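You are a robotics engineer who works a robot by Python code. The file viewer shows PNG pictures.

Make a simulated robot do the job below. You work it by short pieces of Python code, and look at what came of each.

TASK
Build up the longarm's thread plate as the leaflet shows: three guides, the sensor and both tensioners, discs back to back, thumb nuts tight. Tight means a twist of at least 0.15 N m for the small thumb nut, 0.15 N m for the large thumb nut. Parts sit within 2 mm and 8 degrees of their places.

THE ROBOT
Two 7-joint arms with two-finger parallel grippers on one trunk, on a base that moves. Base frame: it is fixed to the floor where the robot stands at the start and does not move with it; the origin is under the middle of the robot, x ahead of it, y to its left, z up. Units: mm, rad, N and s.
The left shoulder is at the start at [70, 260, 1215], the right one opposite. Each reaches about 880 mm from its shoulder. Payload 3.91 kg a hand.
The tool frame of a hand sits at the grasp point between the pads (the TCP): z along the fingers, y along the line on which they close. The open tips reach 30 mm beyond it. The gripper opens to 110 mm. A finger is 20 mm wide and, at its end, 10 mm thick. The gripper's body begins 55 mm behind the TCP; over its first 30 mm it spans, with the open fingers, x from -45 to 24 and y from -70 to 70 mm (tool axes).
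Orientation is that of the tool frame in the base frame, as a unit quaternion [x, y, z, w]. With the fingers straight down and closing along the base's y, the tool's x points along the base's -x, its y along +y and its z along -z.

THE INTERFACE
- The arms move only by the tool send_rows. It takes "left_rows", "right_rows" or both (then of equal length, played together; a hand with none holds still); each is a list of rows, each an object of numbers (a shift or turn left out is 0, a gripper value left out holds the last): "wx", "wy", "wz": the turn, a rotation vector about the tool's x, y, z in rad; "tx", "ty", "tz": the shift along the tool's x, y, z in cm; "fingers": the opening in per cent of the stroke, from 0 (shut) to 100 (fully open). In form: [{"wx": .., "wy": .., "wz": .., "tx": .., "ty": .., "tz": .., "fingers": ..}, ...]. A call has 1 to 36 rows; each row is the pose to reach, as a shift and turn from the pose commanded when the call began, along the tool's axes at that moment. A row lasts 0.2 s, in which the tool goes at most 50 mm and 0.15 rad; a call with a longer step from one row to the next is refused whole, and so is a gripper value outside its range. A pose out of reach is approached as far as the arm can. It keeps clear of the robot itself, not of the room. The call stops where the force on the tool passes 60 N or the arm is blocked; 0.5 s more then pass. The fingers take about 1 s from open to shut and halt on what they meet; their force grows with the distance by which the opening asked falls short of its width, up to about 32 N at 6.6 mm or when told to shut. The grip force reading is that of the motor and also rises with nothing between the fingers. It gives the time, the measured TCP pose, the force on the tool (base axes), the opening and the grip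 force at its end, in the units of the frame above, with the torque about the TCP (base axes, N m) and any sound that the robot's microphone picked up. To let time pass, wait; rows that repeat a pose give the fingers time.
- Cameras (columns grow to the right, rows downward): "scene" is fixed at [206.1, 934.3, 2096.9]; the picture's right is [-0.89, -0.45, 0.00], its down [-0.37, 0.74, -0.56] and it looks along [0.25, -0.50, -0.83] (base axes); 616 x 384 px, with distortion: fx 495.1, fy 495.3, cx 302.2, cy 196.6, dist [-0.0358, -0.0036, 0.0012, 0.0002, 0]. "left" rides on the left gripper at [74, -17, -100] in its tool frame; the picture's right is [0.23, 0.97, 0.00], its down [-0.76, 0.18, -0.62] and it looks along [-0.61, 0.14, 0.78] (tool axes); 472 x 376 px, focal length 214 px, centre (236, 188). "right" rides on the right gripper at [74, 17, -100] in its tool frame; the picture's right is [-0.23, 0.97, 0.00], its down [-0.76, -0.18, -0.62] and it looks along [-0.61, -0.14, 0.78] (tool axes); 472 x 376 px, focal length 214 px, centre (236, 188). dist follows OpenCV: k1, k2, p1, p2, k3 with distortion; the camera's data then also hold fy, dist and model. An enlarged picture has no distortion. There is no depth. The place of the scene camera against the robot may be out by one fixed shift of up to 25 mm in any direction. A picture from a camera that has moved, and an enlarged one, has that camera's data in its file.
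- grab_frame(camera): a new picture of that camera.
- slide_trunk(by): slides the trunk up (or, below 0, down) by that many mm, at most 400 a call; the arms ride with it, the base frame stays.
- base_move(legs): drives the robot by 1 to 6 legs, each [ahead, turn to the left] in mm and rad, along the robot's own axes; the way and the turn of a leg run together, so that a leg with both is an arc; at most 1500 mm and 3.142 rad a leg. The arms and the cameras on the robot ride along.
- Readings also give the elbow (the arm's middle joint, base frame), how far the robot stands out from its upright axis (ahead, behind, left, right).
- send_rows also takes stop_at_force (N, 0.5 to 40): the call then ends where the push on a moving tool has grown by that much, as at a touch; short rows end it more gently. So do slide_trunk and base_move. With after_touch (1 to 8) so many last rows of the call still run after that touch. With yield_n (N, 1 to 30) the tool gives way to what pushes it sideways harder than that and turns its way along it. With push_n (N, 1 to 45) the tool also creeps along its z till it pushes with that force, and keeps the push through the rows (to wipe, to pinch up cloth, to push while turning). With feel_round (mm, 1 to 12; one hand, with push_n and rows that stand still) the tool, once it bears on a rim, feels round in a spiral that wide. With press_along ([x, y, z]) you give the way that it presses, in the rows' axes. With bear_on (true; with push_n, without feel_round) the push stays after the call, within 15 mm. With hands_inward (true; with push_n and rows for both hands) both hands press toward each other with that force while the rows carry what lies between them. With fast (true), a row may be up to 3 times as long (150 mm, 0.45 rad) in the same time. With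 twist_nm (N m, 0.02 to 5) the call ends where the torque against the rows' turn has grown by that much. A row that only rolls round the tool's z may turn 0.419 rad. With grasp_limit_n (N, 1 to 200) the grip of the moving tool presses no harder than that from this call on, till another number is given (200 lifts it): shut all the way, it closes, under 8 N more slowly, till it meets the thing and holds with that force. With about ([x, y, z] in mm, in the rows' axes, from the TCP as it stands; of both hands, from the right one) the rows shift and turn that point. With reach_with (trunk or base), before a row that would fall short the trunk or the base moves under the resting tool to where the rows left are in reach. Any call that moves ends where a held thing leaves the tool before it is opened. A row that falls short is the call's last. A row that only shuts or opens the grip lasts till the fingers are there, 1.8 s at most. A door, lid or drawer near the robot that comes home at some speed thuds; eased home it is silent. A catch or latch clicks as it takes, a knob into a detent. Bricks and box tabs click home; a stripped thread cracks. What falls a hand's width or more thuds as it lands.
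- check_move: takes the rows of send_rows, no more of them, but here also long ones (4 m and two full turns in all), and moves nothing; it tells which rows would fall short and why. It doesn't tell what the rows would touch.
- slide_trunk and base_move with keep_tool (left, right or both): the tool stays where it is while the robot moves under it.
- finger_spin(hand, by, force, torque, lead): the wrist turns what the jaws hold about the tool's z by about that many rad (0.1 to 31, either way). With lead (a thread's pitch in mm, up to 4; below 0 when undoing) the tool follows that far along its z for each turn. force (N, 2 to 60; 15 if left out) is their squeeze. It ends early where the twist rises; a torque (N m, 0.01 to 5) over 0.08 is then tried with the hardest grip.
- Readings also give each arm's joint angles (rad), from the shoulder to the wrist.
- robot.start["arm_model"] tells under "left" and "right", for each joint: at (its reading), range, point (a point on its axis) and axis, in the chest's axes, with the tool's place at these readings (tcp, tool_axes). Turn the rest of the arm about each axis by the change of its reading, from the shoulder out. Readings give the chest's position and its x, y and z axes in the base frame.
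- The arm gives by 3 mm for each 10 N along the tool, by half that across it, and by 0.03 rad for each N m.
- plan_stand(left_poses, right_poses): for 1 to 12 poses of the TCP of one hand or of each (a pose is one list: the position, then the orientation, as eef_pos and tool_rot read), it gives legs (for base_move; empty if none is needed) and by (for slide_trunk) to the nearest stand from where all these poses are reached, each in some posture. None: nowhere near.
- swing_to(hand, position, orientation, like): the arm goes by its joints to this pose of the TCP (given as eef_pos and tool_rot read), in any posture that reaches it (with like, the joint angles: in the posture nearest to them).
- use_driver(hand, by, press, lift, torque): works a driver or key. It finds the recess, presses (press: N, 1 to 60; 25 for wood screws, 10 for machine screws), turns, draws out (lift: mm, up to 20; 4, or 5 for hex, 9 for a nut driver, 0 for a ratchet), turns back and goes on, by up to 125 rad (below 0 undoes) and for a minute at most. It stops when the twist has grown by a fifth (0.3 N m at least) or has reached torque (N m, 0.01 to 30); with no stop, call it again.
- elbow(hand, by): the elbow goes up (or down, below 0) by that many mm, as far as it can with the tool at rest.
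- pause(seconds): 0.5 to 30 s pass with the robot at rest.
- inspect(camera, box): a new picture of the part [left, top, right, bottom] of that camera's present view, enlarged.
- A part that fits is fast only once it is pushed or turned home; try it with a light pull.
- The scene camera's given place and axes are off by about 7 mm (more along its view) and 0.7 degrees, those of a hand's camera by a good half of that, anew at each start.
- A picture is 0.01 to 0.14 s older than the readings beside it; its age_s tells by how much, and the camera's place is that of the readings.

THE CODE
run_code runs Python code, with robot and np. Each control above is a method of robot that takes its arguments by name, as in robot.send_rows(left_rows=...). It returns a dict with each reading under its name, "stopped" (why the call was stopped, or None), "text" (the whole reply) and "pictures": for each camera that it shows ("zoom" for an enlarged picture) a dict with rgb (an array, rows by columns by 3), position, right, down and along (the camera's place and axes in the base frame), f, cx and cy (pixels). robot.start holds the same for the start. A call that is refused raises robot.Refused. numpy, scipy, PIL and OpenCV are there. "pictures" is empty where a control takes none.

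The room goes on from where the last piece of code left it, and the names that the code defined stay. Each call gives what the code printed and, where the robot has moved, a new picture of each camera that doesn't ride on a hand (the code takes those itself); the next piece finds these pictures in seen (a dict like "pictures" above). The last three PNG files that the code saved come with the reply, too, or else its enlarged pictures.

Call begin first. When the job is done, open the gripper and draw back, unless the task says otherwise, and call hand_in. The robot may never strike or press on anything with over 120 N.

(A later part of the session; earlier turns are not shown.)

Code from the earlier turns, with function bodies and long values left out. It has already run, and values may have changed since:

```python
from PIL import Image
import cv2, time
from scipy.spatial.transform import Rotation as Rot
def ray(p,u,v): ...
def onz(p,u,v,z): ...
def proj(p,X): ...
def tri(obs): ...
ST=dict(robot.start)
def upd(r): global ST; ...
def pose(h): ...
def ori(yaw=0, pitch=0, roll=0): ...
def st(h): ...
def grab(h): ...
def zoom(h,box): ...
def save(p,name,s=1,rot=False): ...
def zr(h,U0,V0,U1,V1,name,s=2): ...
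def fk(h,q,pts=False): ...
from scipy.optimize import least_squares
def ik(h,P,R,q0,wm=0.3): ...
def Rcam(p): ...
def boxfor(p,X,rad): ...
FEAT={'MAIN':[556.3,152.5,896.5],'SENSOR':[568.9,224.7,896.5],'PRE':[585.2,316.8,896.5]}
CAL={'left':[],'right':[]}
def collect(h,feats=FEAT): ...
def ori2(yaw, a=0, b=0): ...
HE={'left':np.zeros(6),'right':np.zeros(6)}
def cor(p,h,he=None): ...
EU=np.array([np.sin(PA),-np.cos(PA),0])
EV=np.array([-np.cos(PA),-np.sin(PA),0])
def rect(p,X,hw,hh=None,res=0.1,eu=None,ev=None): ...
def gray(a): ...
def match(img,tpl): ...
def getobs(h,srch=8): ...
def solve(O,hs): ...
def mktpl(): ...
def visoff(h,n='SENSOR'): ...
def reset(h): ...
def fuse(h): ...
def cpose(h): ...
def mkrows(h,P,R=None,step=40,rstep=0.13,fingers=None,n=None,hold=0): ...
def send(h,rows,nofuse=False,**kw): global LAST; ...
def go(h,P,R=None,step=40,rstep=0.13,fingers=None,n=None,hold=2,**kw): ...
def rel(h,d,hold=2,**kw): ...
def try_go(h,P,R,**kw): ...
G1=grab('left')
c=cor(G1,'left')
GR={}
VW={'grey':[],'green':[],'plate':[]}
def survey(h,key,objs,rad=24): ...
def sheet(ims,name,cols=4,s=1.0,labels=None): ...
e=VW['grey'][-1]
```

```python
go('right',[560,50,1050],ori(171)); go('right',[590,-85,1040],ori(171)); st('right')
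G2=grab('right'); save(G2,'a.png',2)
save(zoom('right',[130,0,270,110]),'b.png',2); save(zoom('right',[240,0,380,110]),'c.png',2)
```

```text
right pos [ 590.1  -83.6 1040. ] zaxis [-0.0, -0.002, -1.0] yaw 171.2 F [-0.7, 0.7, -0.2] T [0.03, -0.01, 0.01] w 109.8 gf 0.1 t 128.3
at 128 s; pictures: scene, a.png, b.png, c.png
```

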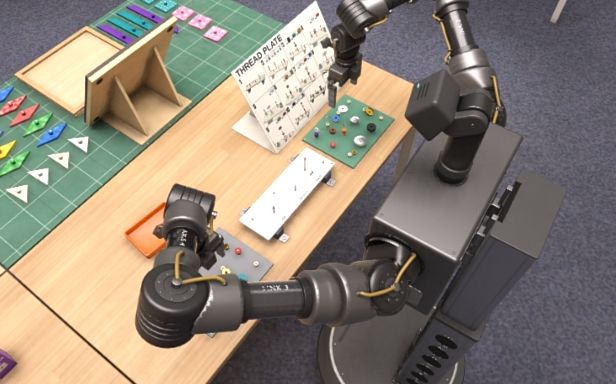

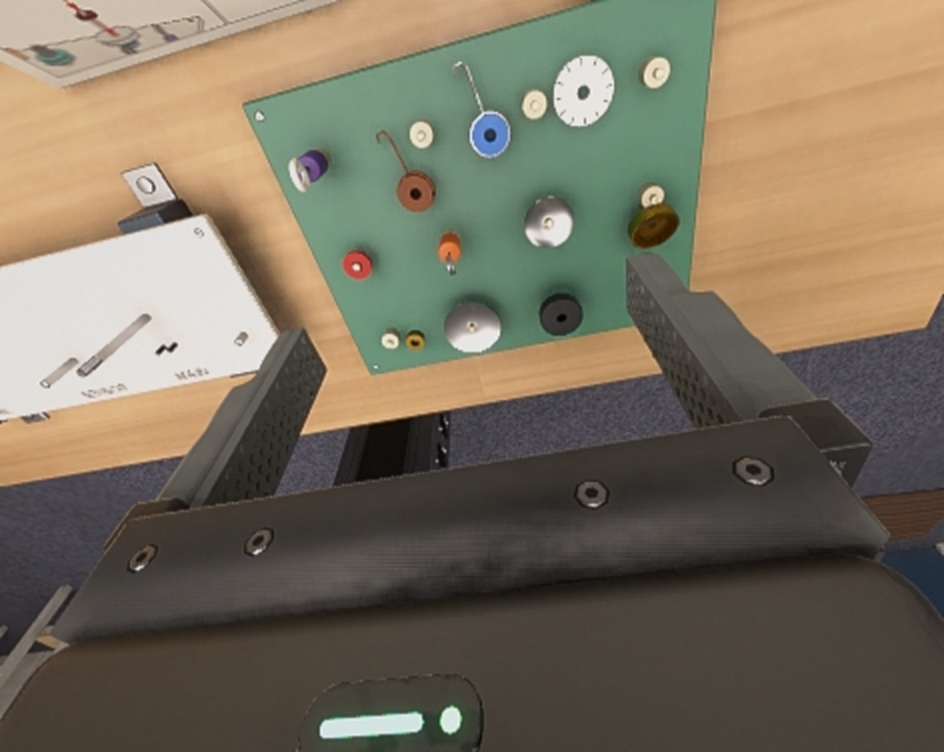

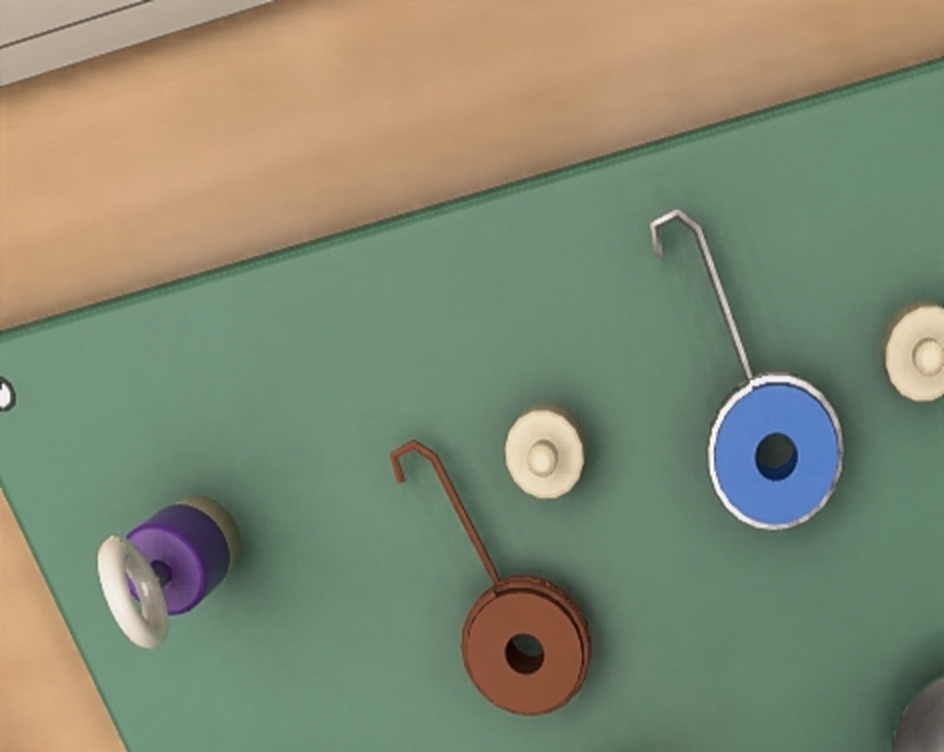

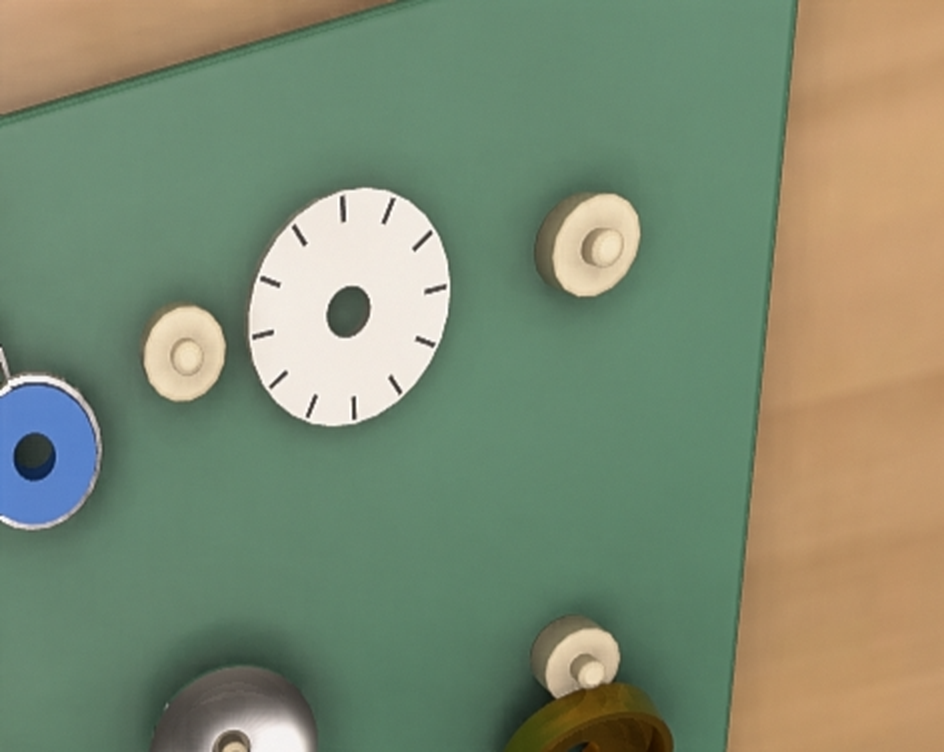

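```python
c=cor(G2,'right')
GN={}
for n,(u,v,z) in dict(purple=(310,166,884),brown=(416,193,869),pegF=(421,135,868),blue=(490,135,869),pegG=(535,104,868),dial=(583,92,864),pegH=(657,73,868),felt3=(357,266,871),orange=(450,252,884),sdome=(549,223,871),pegI=(653,197,868),cup=(654,227,867),pegJ=(390,340,868),spacer=(415,341,867),ldome=(472,327,871),knut=(561,317,880),sC=(259,116,859),sD=(376,367,859)).items():
    GN[n]=onz(c,u/2,v/2,z); print(n,GN[n])
print('leaflet foot',onz(c,63/2,86/2,853),onz(c,340/2,0,853))
survey('right','green',GN)
for P,R in [([560,-90,990],ori2(171)),([560,-90,990],ori2(110)),([560,-70,990],ori2(240)),([560,-170,965],ori2(85,-42)),([550,-100,965],ori2(45,-42)),([560,-90,1000],ori2(90,10))]:
    if try_go('right',P,R): print(P,np.array(ST['right_eef_pos'])-P,survey('right','green',GN),ST['right_joint angles'])
sheet([e['full'] for e in VW['green']],'a.png',4,0.85)
e=VW['green'][-3]; sheet([z['rgb'][::-1,::-1] for z in e['z'].values()],'b.png',5,0.7,list(e['z']))
e=VW['green'][-2]; sheet([z['rgb'][::-1,::-1] for z in e['z'].values()],'c.png',5,0.7,list(e['z']))
```

```text
purple [642.9  -11.58 884.  ]
brown [604.91 -55.16 869.  ]
pegF [631.12 -71.73 868.  ]
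blue [ 616.47 -107.23  869.  ]
pegG [ 620.7  -134.72  868.  ]
dial [ 615.43 -160.33  864.  ]
pegH [ 609.47 -196.77  868.  ]
felt3 [579.22   1.84 871.  ]
orange [568.98 -61.87 884.  ]
sdome [ 557.68 -123.63  871.  ]
pegI [ 547.46 -186.12  868.  ]
cup [ 528.12 -184.36  867.  ]
pegJ [517.58  12.28 868.  ]
spacer [508.94  -4.37 867.  ]
ldome [506.13 -50.25 871.  ]
knut [ 495.12 -112.68  880.  ]
sC [673.71   9.55 859.  ]
sD [493.88  40.4  859.  ]
leaflet foot [727.44 102.98 853.  ] [698.54 -58.99 853.  ]
[560, -90, 990] [0.5 2.1 1.2] ['purple', 'brown', 'pegF', 'blue', 'pegG', 'dial', 'felt3', 'orange', 'sdome', 'pegI', 'cup', 'pegJ', 'spacer', 'ldome', 'knut', 'sC', 'sD'] [2.122, 0.824, -2.248, 2.136, -1.166, 0.176, -0.309]
[560, -90, 990] [ 0.6 -0.8  0. ] ['purple', 'brown', 'pegF', 'blue', 'pegG', 'dial', 'felt3', 'orange', 'sdome', 'pegJ', 'spacer', 'ldome', 'knut', 'sC', 'sD'] [2.101, 0.841, -2.217, 2.131, -1.192, 0.171, 0.745]
[560, -70, 990] [ 1.  -0.2 -1. ] ['brown', 'pegF', 'blue', 'pegG', 'dial', 'pegH', 'felt3', 'orange', 'sdome', 'pegI', 'cup', 'pegJ', 'spacer', 'ldome', 'knut', 'sD'] [2.077, 0.798, -2.187, 2.159, -1.185, 0.155, -1.452]
[560, -170, 965] [-0.2 -0.9  0. ] ['purple', 'brown', 'pegF', 'blue', 'pegG', 'dial', 'pegH', 'felt3', 'orange', 'sdome', 'pegI', 'pegJ', 'spacer', 'ldome', 'knut', 'sC', 'sD'] [1.731, 1.269, -1.925, 1.655, -1.049, 0.714, 0.476]
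[550, -100, 965] [ 0.5 -1.4  0.5] ['purple', 'brown', 'pegF', 'blue', 'pegG', 'dial', 'pegH', 'felt3', 'orange', 'sdome', 'pegJ', 'spacer', 'ldome', 'sC', 'sD'] [1.59, 1.466, -1.806, 2.231, -0.675, 0.002, 1.374]
[560, -90, 1000] [-0.5  0.9 -1. ] ['purple', 'brown', 'pegF', 'blue', 'pegG', 'dial', 'pegH', 'felt3', 'orange', 'sdome', 'pegI', 'cup', 'pegJ', 'spacer', 'ldome', 'knut', 'sC', 'sD'] [2.105, 0.723, -2.204, 2.176, -1.304, 0.119, 1.23]
at 146 s; pictures: scene, a.png, b.png, c.png
```

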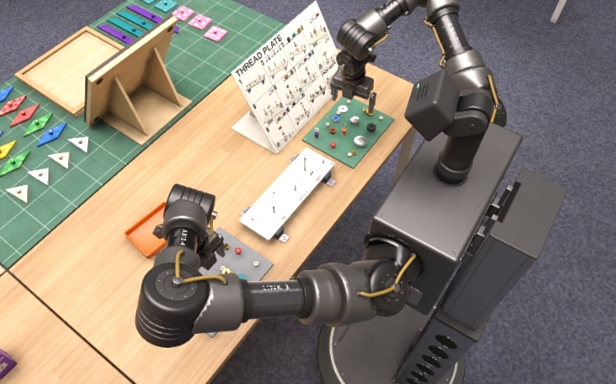

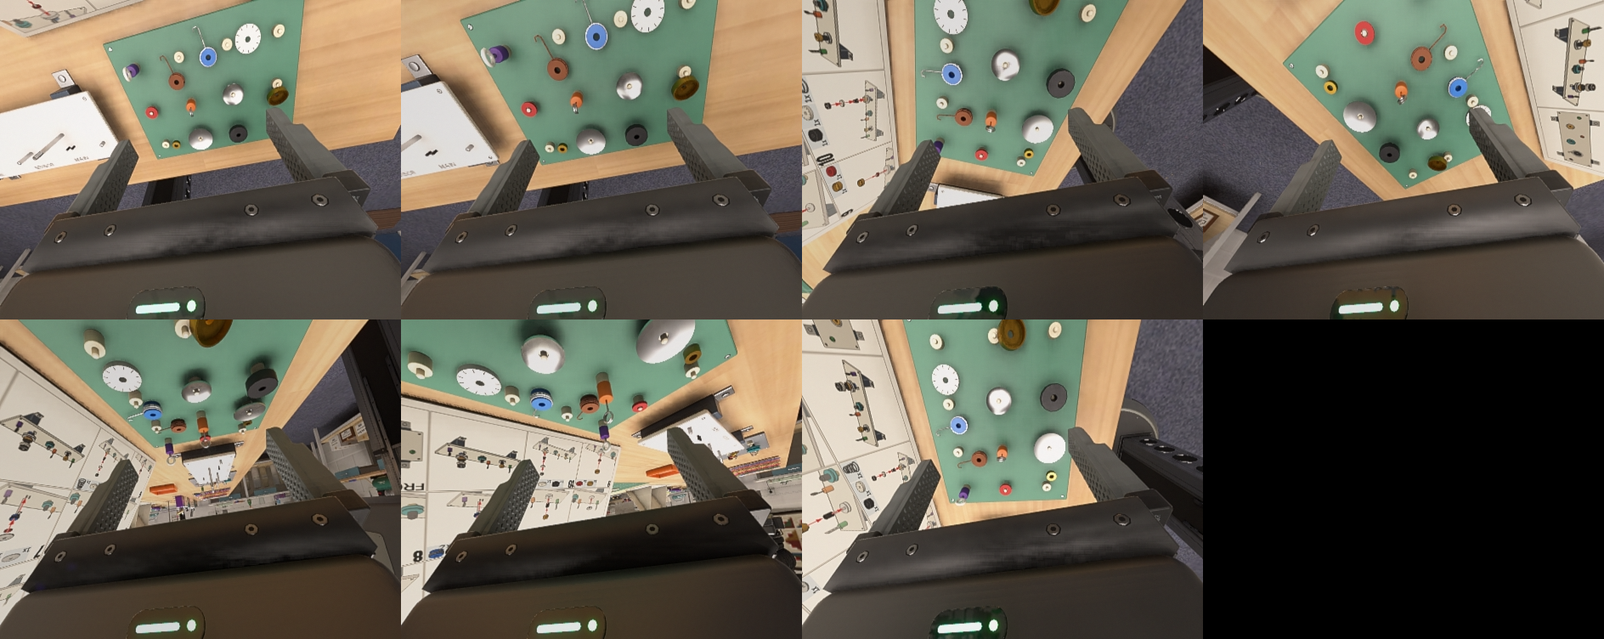

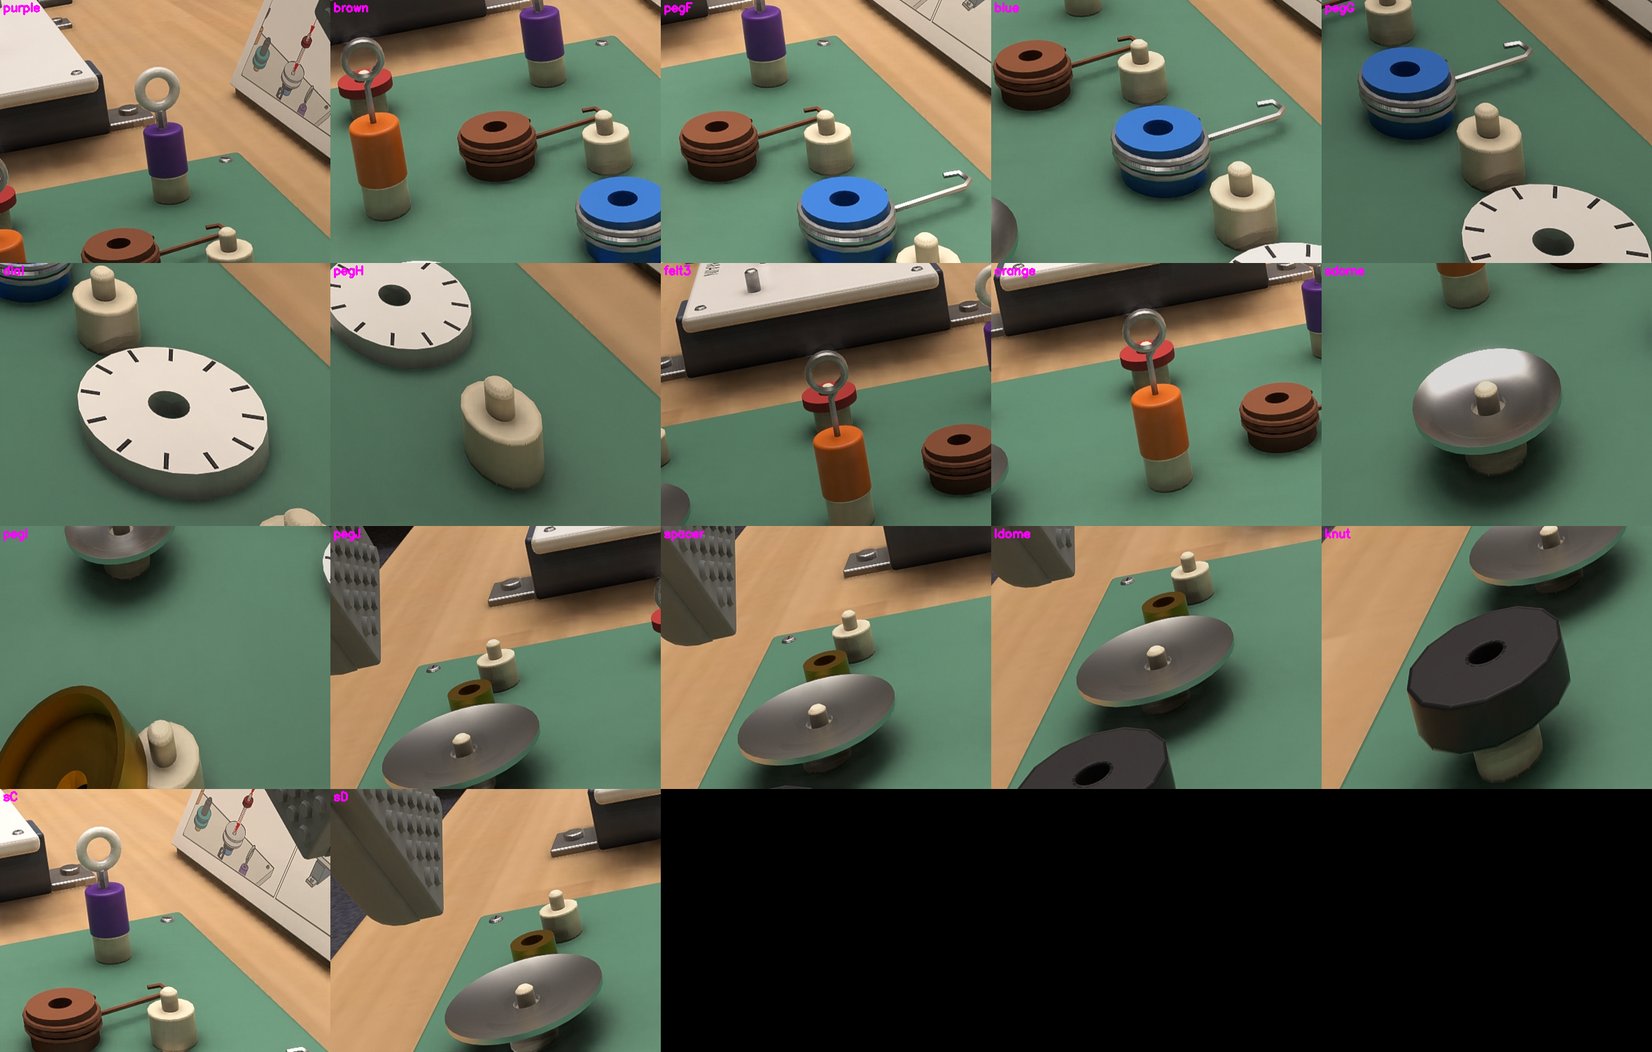

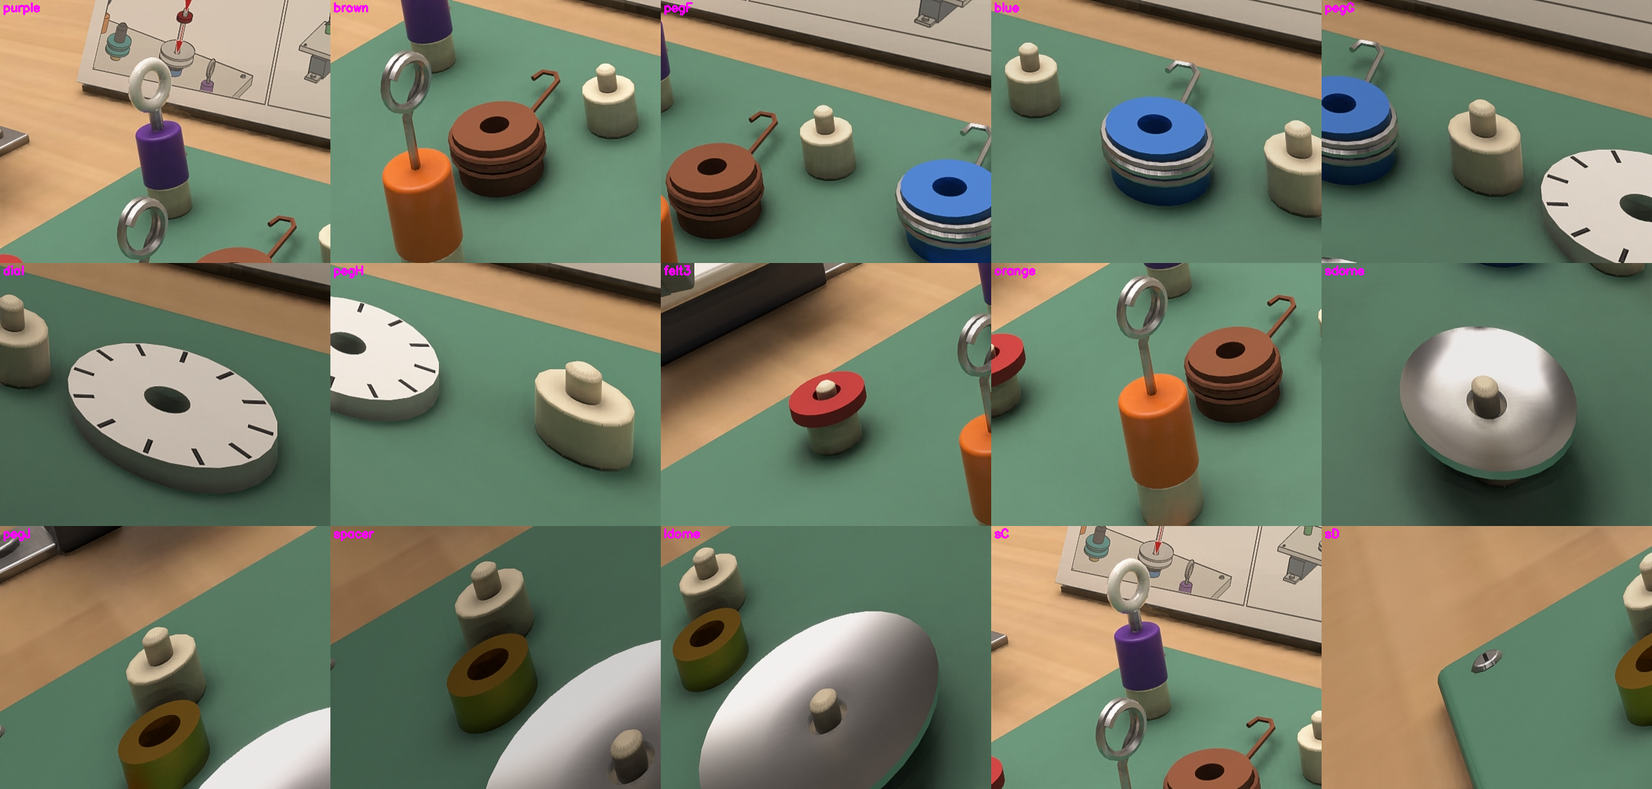

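```python
from scipy import ndimage as ndi
def grads(img,sig=1.2):
    f=np.sqrt(img.astype(np.float32)+8)*12
    f=cv2.GaussianBlur(f,(0,0),sig)
    return cv2.Sobel(f,cv2.CV_32F,1,0,ksize=3)/8,cv2.Sobel(f,cv2.CV_32F,0,1,ksize=3)/8
def fitc(p,X,r,srch=3.0,dr=0.0,cap=3.0,res=0.1,eu=None,ev=None,angs=None,freer=True):
    eu=EU if eu is None else eu; ev=EV if ev is None else ev
    hw=r+dr+srch+1; img=rect(p,X,hw,res=res,eu=eu,ev=ev); gx,gy=grads(img); c0=(img.shape[0]-1)//2
    th=np.linspace(0,2*np.pi,72,endpoint=False) if angs is None else np.asarray(angs)
    ns=int(round(srch/res)); best=(-1,)
    G=[np.minimum(np.sqrt(((gx*np.cos(t)+gy*np.sin(t))**2).mean(2)),cap) for t in th]
    for rr in np.arange(r-dr,r+dr+1e-6,res):
        S_=np.zeros((2*ns+1,2*ns+1),np.float32)
        for t,g in zip(th,G):
            x=c0+int(round(rr/res*np.cos(t))); y=c0+int(round(rr/res*np.sin(t))); S_+=g[y-ns:y+ns+1,x-ns:x+ns+1]
        j=np.unravel_index(S_.argmax(),S_.shape); s=S_[j]/len(th)/cap
        if s>best[0]: best=(s,j[1]-ns,j[0]-ns,rr/res)
    s,cx,cy,rp=best
    for it in range(2):
        o=np.arange(-3,3.01,0.25); E=[];Wt=[]
        for t in th:
            xs=c0+cx+(rp+o)*np.cos(t); ys=c0+cy+(rp+o)*np.sin(t)
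            g=np.sqrt(np.mean([(ndi.map_coordinates(gx[...,k],[ys,xs],order=1)*np.cos(t)+ndi.map_coordinates(gy[...,k],[ys,xs],order=1)*np.sin(t))**2 for k in range(3)],0))
            k=g.argmax(); 
            if 0<k<len(o)-1: E.append((xs[k]-c0,ys[k]-c0)); Wt.append(min(g[k]/cap,1))
        if len(E)<8: break
        E=np.array(E);Wt=np.array(Wt)
        so=least_squares(lambda v:Wt*(np.hypot(E[:,0]-v[0],E[:,1]-v[1])-(v[2] if freer else rp)),[cx,cy,rp],loss='soft_l1',f_scale=0.5)
        cx,cy=so.x[:2]; rp=so.x[2] if freer else rp
    Xc=np.array(X,float)+eu*cx*res+ev*cy*res
    return dict(X=Xc,r=rp*res,s=float(s),uv=proj(p,Xc),img=img,c=(c0+cx,c0+cy,rp))
def viz(f,size=200):
    k=size/f['img'].shape[0]; im=cv2.resize(f['img'],(size,size),interpolation=cv2.INTER_AREA); x,y,r=f['c']
    for t in np.linspace(0,2*np.pi,24,endpoint=False): cv2.circle(im,(int(round((x+.5+r*np.cos(t))*k-.5)),int(round((y+.5+r*np.sin(t))*k-.5))),1,(255,0,255),-1)
    return im
def upto(X,p,z):
    o=np.array(p['position']); return o+(X-o)*(z-o[2])/(X[2]-o[2])
# pegs first
ims=[];lb=[]
for key,OB in (('grey',GR),('green',GN)):
  for n in OB:
    if not n.startswith('peg'): continue
    obs=[]
    for i,e in enumerate(VW[key]):
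        if n in e['z']:
            c=cor(e['z'][n],e['h']); f=fitc(c,OB[n],5.7,srch=4,dr=0.6)
            if f['s']>0.7: obs.append((c,*f['uv']))
            if n in('pegA','pegC','pegF','pegJ'): ims.append(viz(f)); lb.append('%s %d %.2f %.2f'%(n[3:],i,f['s'],f['r']))
    print(n,len(obs),tri(obs)[0],np.round(tri(obs)[1],1))
sheet(ims,'a.png',7,1,lb)
```

```text
pegA 5 [717.96 451.78 868.36] [0.8 1.4 0.7 0.5 0.3]
pegB 6 [592.18 473.37 867.96] [0.8 1.4 0.6 1.4 0.1 0.3]
pegC 7 [665.9  525.38 867.83] [0.6 1.6 0.5 1.5 0.4 0.1 0.4]
pegD 5 [687.33 651.28 867.9 ] [0.8 1.2 0.5 0.8 0.3]
pegE 5 [624.36 662.1  868.01] [0.9 1.2 0.3 0.9 0.7]
pegF 7 [631.16 -72.59 868.16] [0.6 1.1 0.7 1.1 0.5 0.6 0.8]
pegG 7 [ 620.32 -135.2   867.83] [0.7 1.  0.9 1.1 0.3 0.7 0.6]
pegH 4 [ 609.41 -197.43  867.5 ] [0.5 0.4 0.4 0.6]
pegI 5 [ 547.11 -186.98  867.69] [0.9 0.7 0.9 0.2 0.7]
pegJ 7 [516.68  11.6  868.37] [0.9 0.6 1.4 1.2 0.8 0.4 1.1]
at 146 s; pictures: a.png
```

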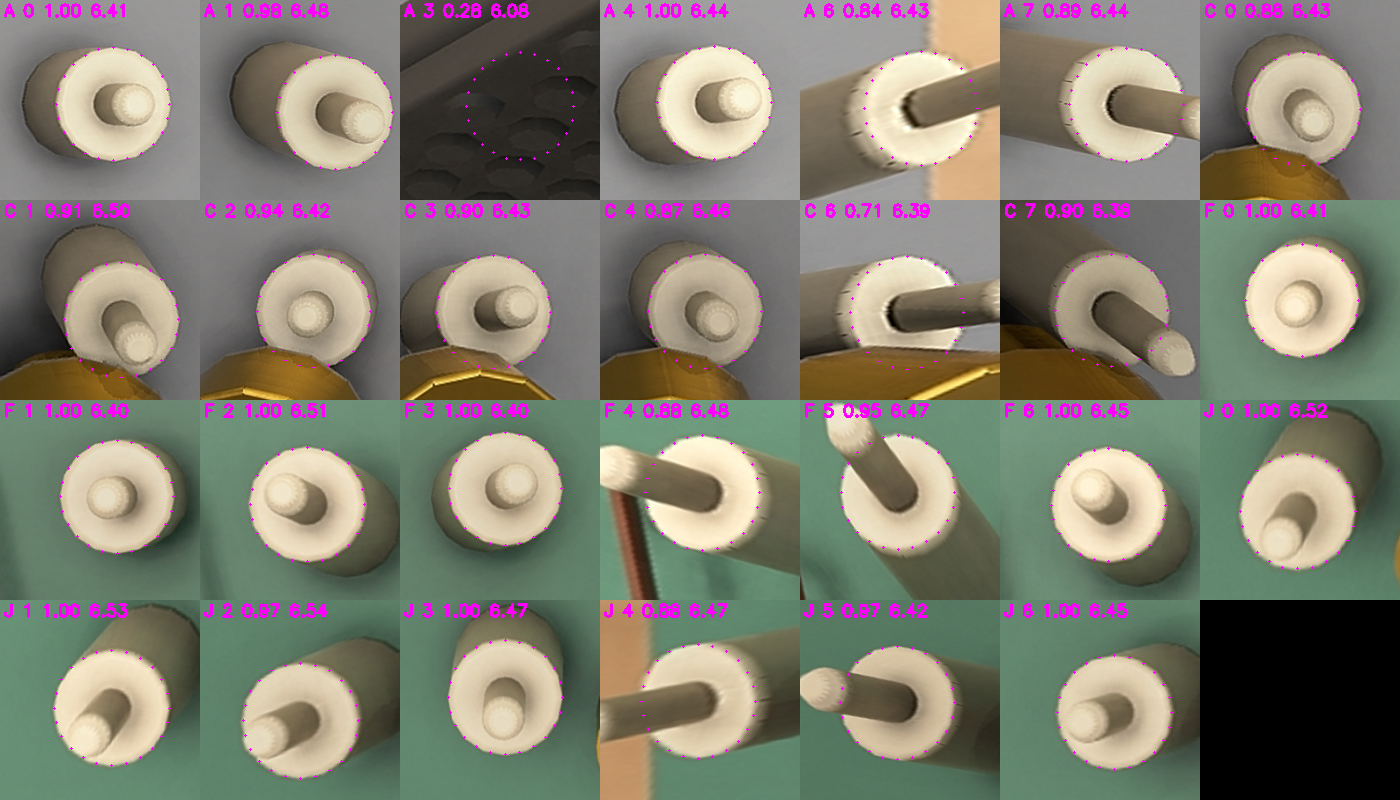

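```python
# nominal mount: given camera frame in tool frame, averaged from readings
MNT={}
for h in ('left','right'):
    Rs=Rot.from_matrix([Rot.from_quat(e['q']).as_matrix().T@Rcam(e['full']) for e in CAL[h]]).mean()
    ts=np.mean([Rot.from_quat(e['q']).inv().apply(e['full']['position']-e['pos']) for e in CAL[h]],0)
    MNT[h]=(Rs.as_matrix(),ts); print(h,ts,np.round(Rs.as_matrix().T,4).tolist())
def toolpose(p,h):
    Rt=Rcam(p)@MNT[h][0].T; return np.array(p['position'])-Rt@MNT[h][1],Rt
def camT(h,he=None):
    he=HE[h] if he is None else he
    return MNT[h][0]@Rot.from_rotvec(he[3:6]).as_matrix(),MNT[h][1]+MNT[h][0]@he[:3]
def withtool(p,h,T,Rt,he=None):
    Rc,tc=camT(h,he); q=dict(p); q['position']=T+Rt@tc; q['right'],q['down'],q['along']=(Rt@Rc).T; return q
def corv(p,h,dv,he=None):
    T,Rt=toolpose(p,h); return withtool(p,h,T+dv[:3],Rot.from_rotvec(dv[3:]).as_matrix()@Rt,he)
VIEWS=[]
for h in CAL:
    for e in CAL[h]: e['h']=h; VIEWS.append(e)
for k in VW: VIEWS+=VW[k]
for e in VIEWS: e.setdefault('dv',np.zeros(6)); e.setdefault('obs',{})
LM={n:np.array(FEAT[n]) for n in FEAT}
for h in CAL:
    for hh,i,n,z,uv,mx in getobs(h): CAL[h][i]['obs'][n]=(z,uv,0.06)
def nrm(z,uv): return np.array([(uv[0]-z['cx'])/z['f'],(uv[1]-z['cy'])/z['f'],1.])
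for key,OB in (('grey',GR),('green',GN)):
  for n in OB:
    if not n.startswith('peg'): continue
    ob=[]
    for e in VW[key]:
        if n in e['z']:
            c=cor(e['z'][n],e['h']); f=fitc(c,OB[n],6.45,srch=4,dr=0.1)
            if f['s']>0.8: e['obs'][n]=(e['z'][n],f['uv'],0.12); ob.append((c,*f['uv']))
    LM[n]=tri(ob)[0]
from scipy.sparse import lil_matrix
SP,SR=0.6,0.0012
def bundle(verbose=True):
    ns=[n for n in LM if sum(n in e['obs'] for e in VIEWS)>=2]; V=[e for e in VIEWS if e['obs']]; hs=['left','right']
    D=[]
    for e in V:
        nn=[n for n in e['obs'] if n in ns]; T,Rt=toolpose(e['full'],e['h'])
        d=np.array([nrm(*e['obs'][n][:2]) for n in nn]); d/=np.linalg.norm(d,axis=1)[:,None]
        D.append((hs.index(e['h']),T,Rt,[ns.index(n) for n in nn],d,np.array([e['obs'][n][2] for n in nn])))
    a=12;b=12+3*len(ns); sc=np.r_[[1]*3,[.003]*3]
    def f(x):
        out=[]; X=x[a:b].reshape(-1,3); C=[camT(h,x[6*k:6*k+6]*sc) for k,h in enumerate(hs)]
        dv=x[b:].reshape(-1,6)*sc; dR=Rot.from_rotvec(dv[:,3:]).as_matrix()
        for j,(k,T,Rt,ix,d,sg) in enumerate(D):
            R=dR[j]@Rt; o=T+dv[j,:3]+R@C[k][1]; w=d@(R@C[k][0]).T; v=X[ix]-o
            out.append(((v-w*(v*w).sum(1)[:,None])/sg[:,None]).ravel())
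        return np.r_[np.concatenate(out),(dv/np.r_[[SP]*3,[SR]*3]).ravel()]
    x0=np.r_[HE['left']/sc,HE['right']/sc,np.concatenate([LM[n] for n in ns]),np.concatenate([e['dv']/sc for e in V])]
    s=least_squares(f,x0,loss='soft_l1',f_scale=2.0,max_nfev=30)
    sd=np.sqrt(np.diag(np.linalg.inv(s.jac.T@s.jac)))
    for k,h in enumerate(hs): HE[h]=s.x[6*k:6*k+6]*sc
    for j,n in enumerate(ns): LM[n]=s.x[a+3*j:a+3*j+3]
    for j,e in enumerate(V): e['dv']=s.x[b+6*j:b+6*j+6]*sc
    m=len(V)*6
    print('obs rms',np.sqrt(np.mean(s.fun[:-m]**2)*1.5),'prior rms',np.sqrt(np.mean(s.fun[-m:].reshape(-1,6)**2,0)))
    for k,h in enumerate(hs): print(h,HE[h][:3],np.degrees(HE[h][3:]),'sd',sd[6*k:6*k+3],np.degrees(sd[6*k+3:6*k+6]*.003),'cam in tool',camT(h)[1])
    if verbose:
        for j,n in enumerate(ns): print(n,LM[n],sd[a+3*j:a+3*j+3])
t0=time.time(); bundle(); print(time.time()-t0)
```

```text
left [  73.33  -17.26 -100.23] [[0.2274, 0.9738, 0.0012], [-0.7613, 0.1786, -0.6234], [-0.6072, 0.1408, 0.7819]]
right [  73.59   16.42 -100.21] [[-0.2272, 0.9738, 0.0001], [-0.7615, -0.1776, -0.6234], [-0.6071, -0.1417, 0.7819]]
obs rms 0.1876087690086403 prior rms [0.85 1.02 0.79 0.26 0.23 0.52]
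left [-1.98 -1.93 -3.39] [ 0.07 -0.02  0.14] sd [0.35 0.37 0.53] [0.06 0.08 0.07] cam in tool [  76.4   -20.01 -101.68]
right [ 3.38 -1.53 -0.73] [ 0.14 -0.1   0.41] sd [0.35 0.38 0.54] [0.06 0.08 0.08] cam in tool [ 74.43  20.08 -99.83]
MAIN [557.26 152.9  889.26] [0.2  0.24 0.59]
SENSOR [569.79 227.24 889.3 ] [0.16 0.16 0.58]
PRE [585.83 322.39 889.32] [0.23 0.29 0.59]
pegA [718.22 451.93 868.41] [0.33 0.57 0.63]
pegB [592.32 473.19 868.35] [0.44 0.48 0.63]
pegC [665.82 525.52 868.29] [0.28 0.36 0.62]
pegD [687.05 651.44 868.29] [0.33 0.37 0.61]
pegE [624.05 662.1  868.2 ] [0.36 0.39 0.62]
pegF [631.32 -72.47 868.44] [0.35 0.32 0.61]
pegG [ 620.74 -135.27  868.41] [0.36 0.31 0.61]
pegH [ 610.16 -198.09  868.26] [0.4  0.42 0.62]
pegI [ 547.36 -187.46  868.35] [0.37 0.41 0.69]
pegJ [516.32  11.57 868.43] [0.37 0.49 0.63]
4.479664325714111
at 146 s; pictures: none, as the robot has not moved
```

```python
def vc(e,n): return corv(e['z'][n],e['h'],e['dv'])
def mvcircle(cams,X,r,dz=5,dr=1.5,srch=3,res=0.2,cap=4.0):
    th=np.linspace(0,2*np.pi,48,endpoint=False); ns=int(srch/res); best=(-1,)
    for z in np.arange(X[2]-dz,X[2]+dz+.01,0.5):
        G=0
        for c in cams:
            img=rect(c,[X[0],X[1],z],r+dr+srch+1,res=res); gx,gy=grads(img,1.0)
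            G=G+np.array([np.minimum(np.sqrt(((gx*np.cos(t)+gy*np.sin(t))**2).mean(2)),cap) for t in th])
        c0=(img.shape[0]-1)//2
        for rr in np.arange(r-dr,r+dr+1e-6,res):
            S_=0
            for t,g in zip(th,G):
                x=c0+int(round(rr/res*np.cos(t))); y=c0+int(round(rr/res*np.sin(t))); S_=S_+g[y-ns:y+ns+1,x-ns:x+ns+1]
            j=np.unravel_index(S_.argmax(),S_.shape); s=S_[j]/len(th)/cap/len(cams)
            if s>best[0]: best=(s,np.array([X[0],X[1],z])+EU*(j[1]-ns)*res+EV*(j[0]-ns)*res,rr)
    return best
def refine(cams,X,r,smin=0.55,srch=0.5):
    fs=[fitc(c,X,r,srch=srch,dr=0.1) for c in cams]
    ob=[(c,*f['uv']) for c,f in zip(cams,fs) if f['s']>smin]
    if len(ob)<2: return X,r,fs,[9]
    X2,e=tri(ob); return X2,np.median([f['r'] for f in fs if f['s']>smin]),fs,e
PT={}; ims=[];lb=[]
def measure(key,OB,n,r,z,dz=4,dr=1.5,name=None,X=None,srch=4):
    cams=[vc(e,n) for e in VW[key] if n in e['z']]
    if X is None: X=upto(OB[n],VW[key][0]['full'],z)
    s,X1,r1=mvcircle(cams,np.array([X[0],X[1],z]),r,dz,dr,srch); X2,r2,fs,e=refine(cams,X1,r1)
    PT[name or n]=(X2,r2); print(name or n,'%.2f'%s,X2,'r %.2f'%r2,np.round(e,2))
    for f in (fs+[None]*8)[:8]: ims.append(viz(f,170) if f else np.zeros((170,170,3),np.uint8)); lb.append('%s %.2f'%(name or n,f['s']) if f else '')
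t0=time.time()
for key,OB,n,r in (('grey',GR,'sdish',15.5),('grey',GR,'ldish',20.5),('green',GN,'sdome',15.5),('green',GN,'ldome',20.5)):
    measure(key,OB,n,r,871,dz=3); measure(key,OB,n,3.5,870,dz=3,dr=0.4,name=n+'_h',X=PT[n][0],srch=1)
sheet(ims,'a.png',8,1,lb); print(time.time()-t0)
```

```text
sdish 0.64 [739.38 577.87 867.52] r 15.41 [0.03 0.03 0.1  0.15 0.05]
sdish_h 0.82 [739.39 577.86 869.98] r 3.56 [0.04 0.05 0.11 0.15 0.08]
ldish 0.71 [728.78 514.86 867.51] r 20.87 [0.01 0.06 0.08 0.09 0.03 0.05]
ldish_h 0.89 [728.77 514.81 869.88] r 3.55 [0.01 0.1  0.05 0.1  0.03 0.05]
sdome 0.88 [ 557.94 -124.69  872.39] r 15.41 [0.12 0.04 0.04 0.09 0.06 0.04 0.07]
sdome_h 0.94 [ 557.89 -124.72  870.03] r 3.54 [0.08 0.03 0.08 0.07 0.07 0.02 0.09]
ldome 0.86 [505.73 -51.33 872.41] r 20.91 [0.27 0.2  0.22 0.11 0.06 0.02 0.14]
ldome_h 0.84 [505.67 -51.25 870.1 ] r 3.55 [0.07 0.09 0.01 0.02 0.09 0.13 0.05]
68.67720222473145
at 146 s; pictures: a.png
```

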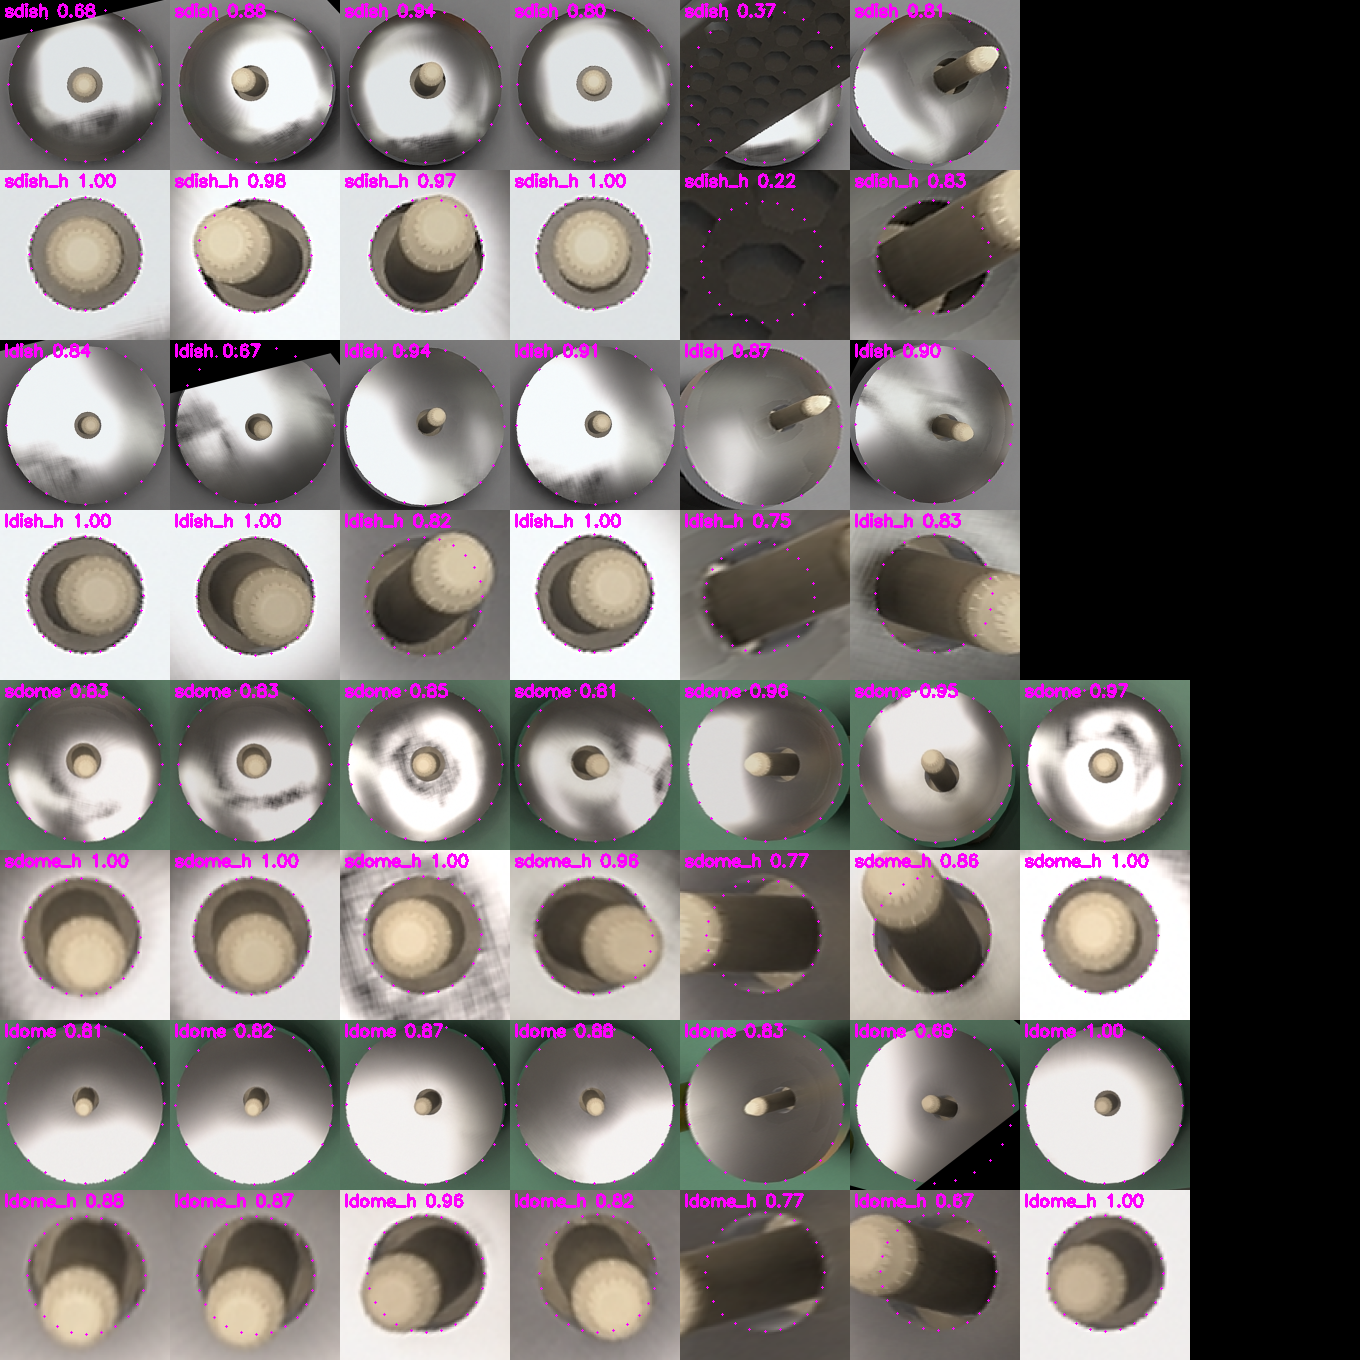

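```python
for a,b in (('sdish','sLow'),('ldish','lLow'),('sdome','sUp'),('ldome','lUp')):
    PT[b]=PT.pop(a); PT[b+'_h']=PT.pop(a+'_h')
ims=[];lb=[]
for n,r,z,dz,dr in (('felt1',9,871.5,1.5,1),('felt2',9,871.5,1.5,1),('teal',16.5,880,3,1.5),('bnut',11,874,3,1),('cap',4.2,876,3,.6),('bspring',6.3,876,3,.6),('cone',7,882,4,1),('green',7,885,3,.8)):
    measure('grey',GR,n,r,z,dz,dr)
sheet(ims,'a.png',8,1,lb)
```

```text
felt1 0.88 [655.2  462.55 871.81] r 9.43 [0.03 0.09 0.07 0.04 0.03]
felt2 1.00 [676.4  588.48 871.84] r 9.43 [0.04 0.04 0.02 0.1  0.1  0.11 0.06 0.08]
teal 0.97 [602.85 536.12 878.31] r 16.88 [0.04 0.03 0.03 0.09 0.05 0.08]
bnut 0.59 [650.62 533.26 870.7 ] r 12.18 [0.52 0.09 0.37 0.21]
cap 0.92 [694.1  623.1  874.25] r 4.15 [0.07 0.03 0.07 0.12 0.18 0.09 0.12]
bspring 0.91 [691.81 464.46 874.21] r 5.65 [0.03 0.12 0.1  0.08 0.03]
cone 0.62 [635.14 640.92 878.93] r 6.01 [0.5  0.35 0.85 0.67]
green 0.78 [749.98 640.88 883.99] r 6.87 [0.22 0.3  0.04 0.09]
at 146 s; pictures: a.png
```

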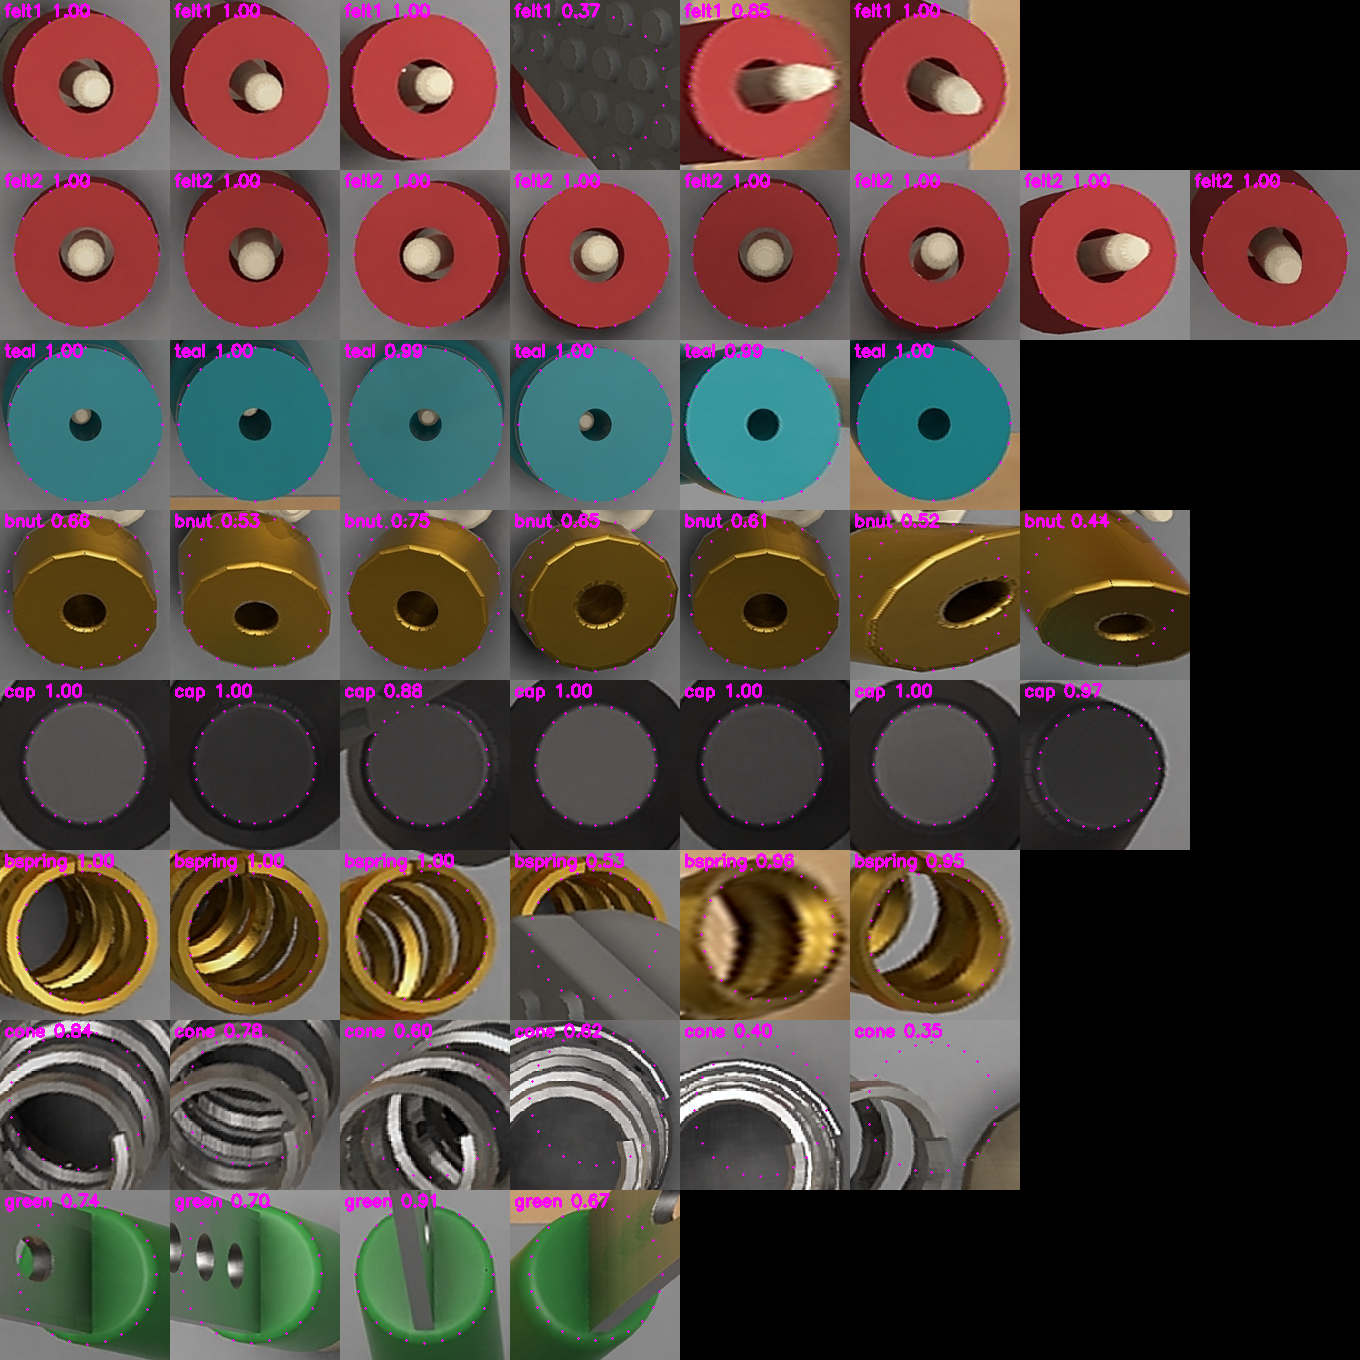

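```python
ims=[];lb=[]
for n,r,z,dz,dr in (('felt3',9,871.5,1.5,1),('purple',7,885,2,.8),('orange',7,885,2,.8),('blue',9,869,2,1),('dial',15,863,2,1.2),('cup',14,866,3,1.5),('spacer',6.3,866,2,.8),('knut',15,884,3,1.2)):
    measure('green',GN,n,r,z,dz,dr)
sheet(ims,'a.png',8,1,lb)
```

```text
felt3 0.97 [579.11   0.97 871.88] r 9.42 [0.   0.01 0.08 0.05 0.04 0.01 0.04]
purple 0.80 [641.8   -9.72 884.17] r 6.63 [0.2  0.18 0.06 0.08 0.08]
orange 0.94 [568.57 -61.82 884.04] r 6.84 [0.04 0.11 0.29 0.03 0.06 0.14 0.09]
blue 1.00 [ 616.78 -108.    870.36] r 10.17 [0.17 0.08 0.07 0.05 0.08 0.06 0.09]
dial 0.87 [ 615.53 -161.66  863.46] r 15.89 [0.02 0.02 0.02 0.03 0.03 0.04 0.02]
cup 0.67 [ 528.82 -185.04  866.28] r 15.11 [0.01 0.25 0.24]
spacer 0.98 [506.91  -4.48 866.45] r 6.95 [0.04 0.02 0.13 0.05 0.1  0.06 0.02]
knut 0.92 [ 495.18 -114.01  882.67] r 14.43 [0.12 0.15 0.1  0.12 0.32 0.25]
at 146 s; pictures: a.png
```

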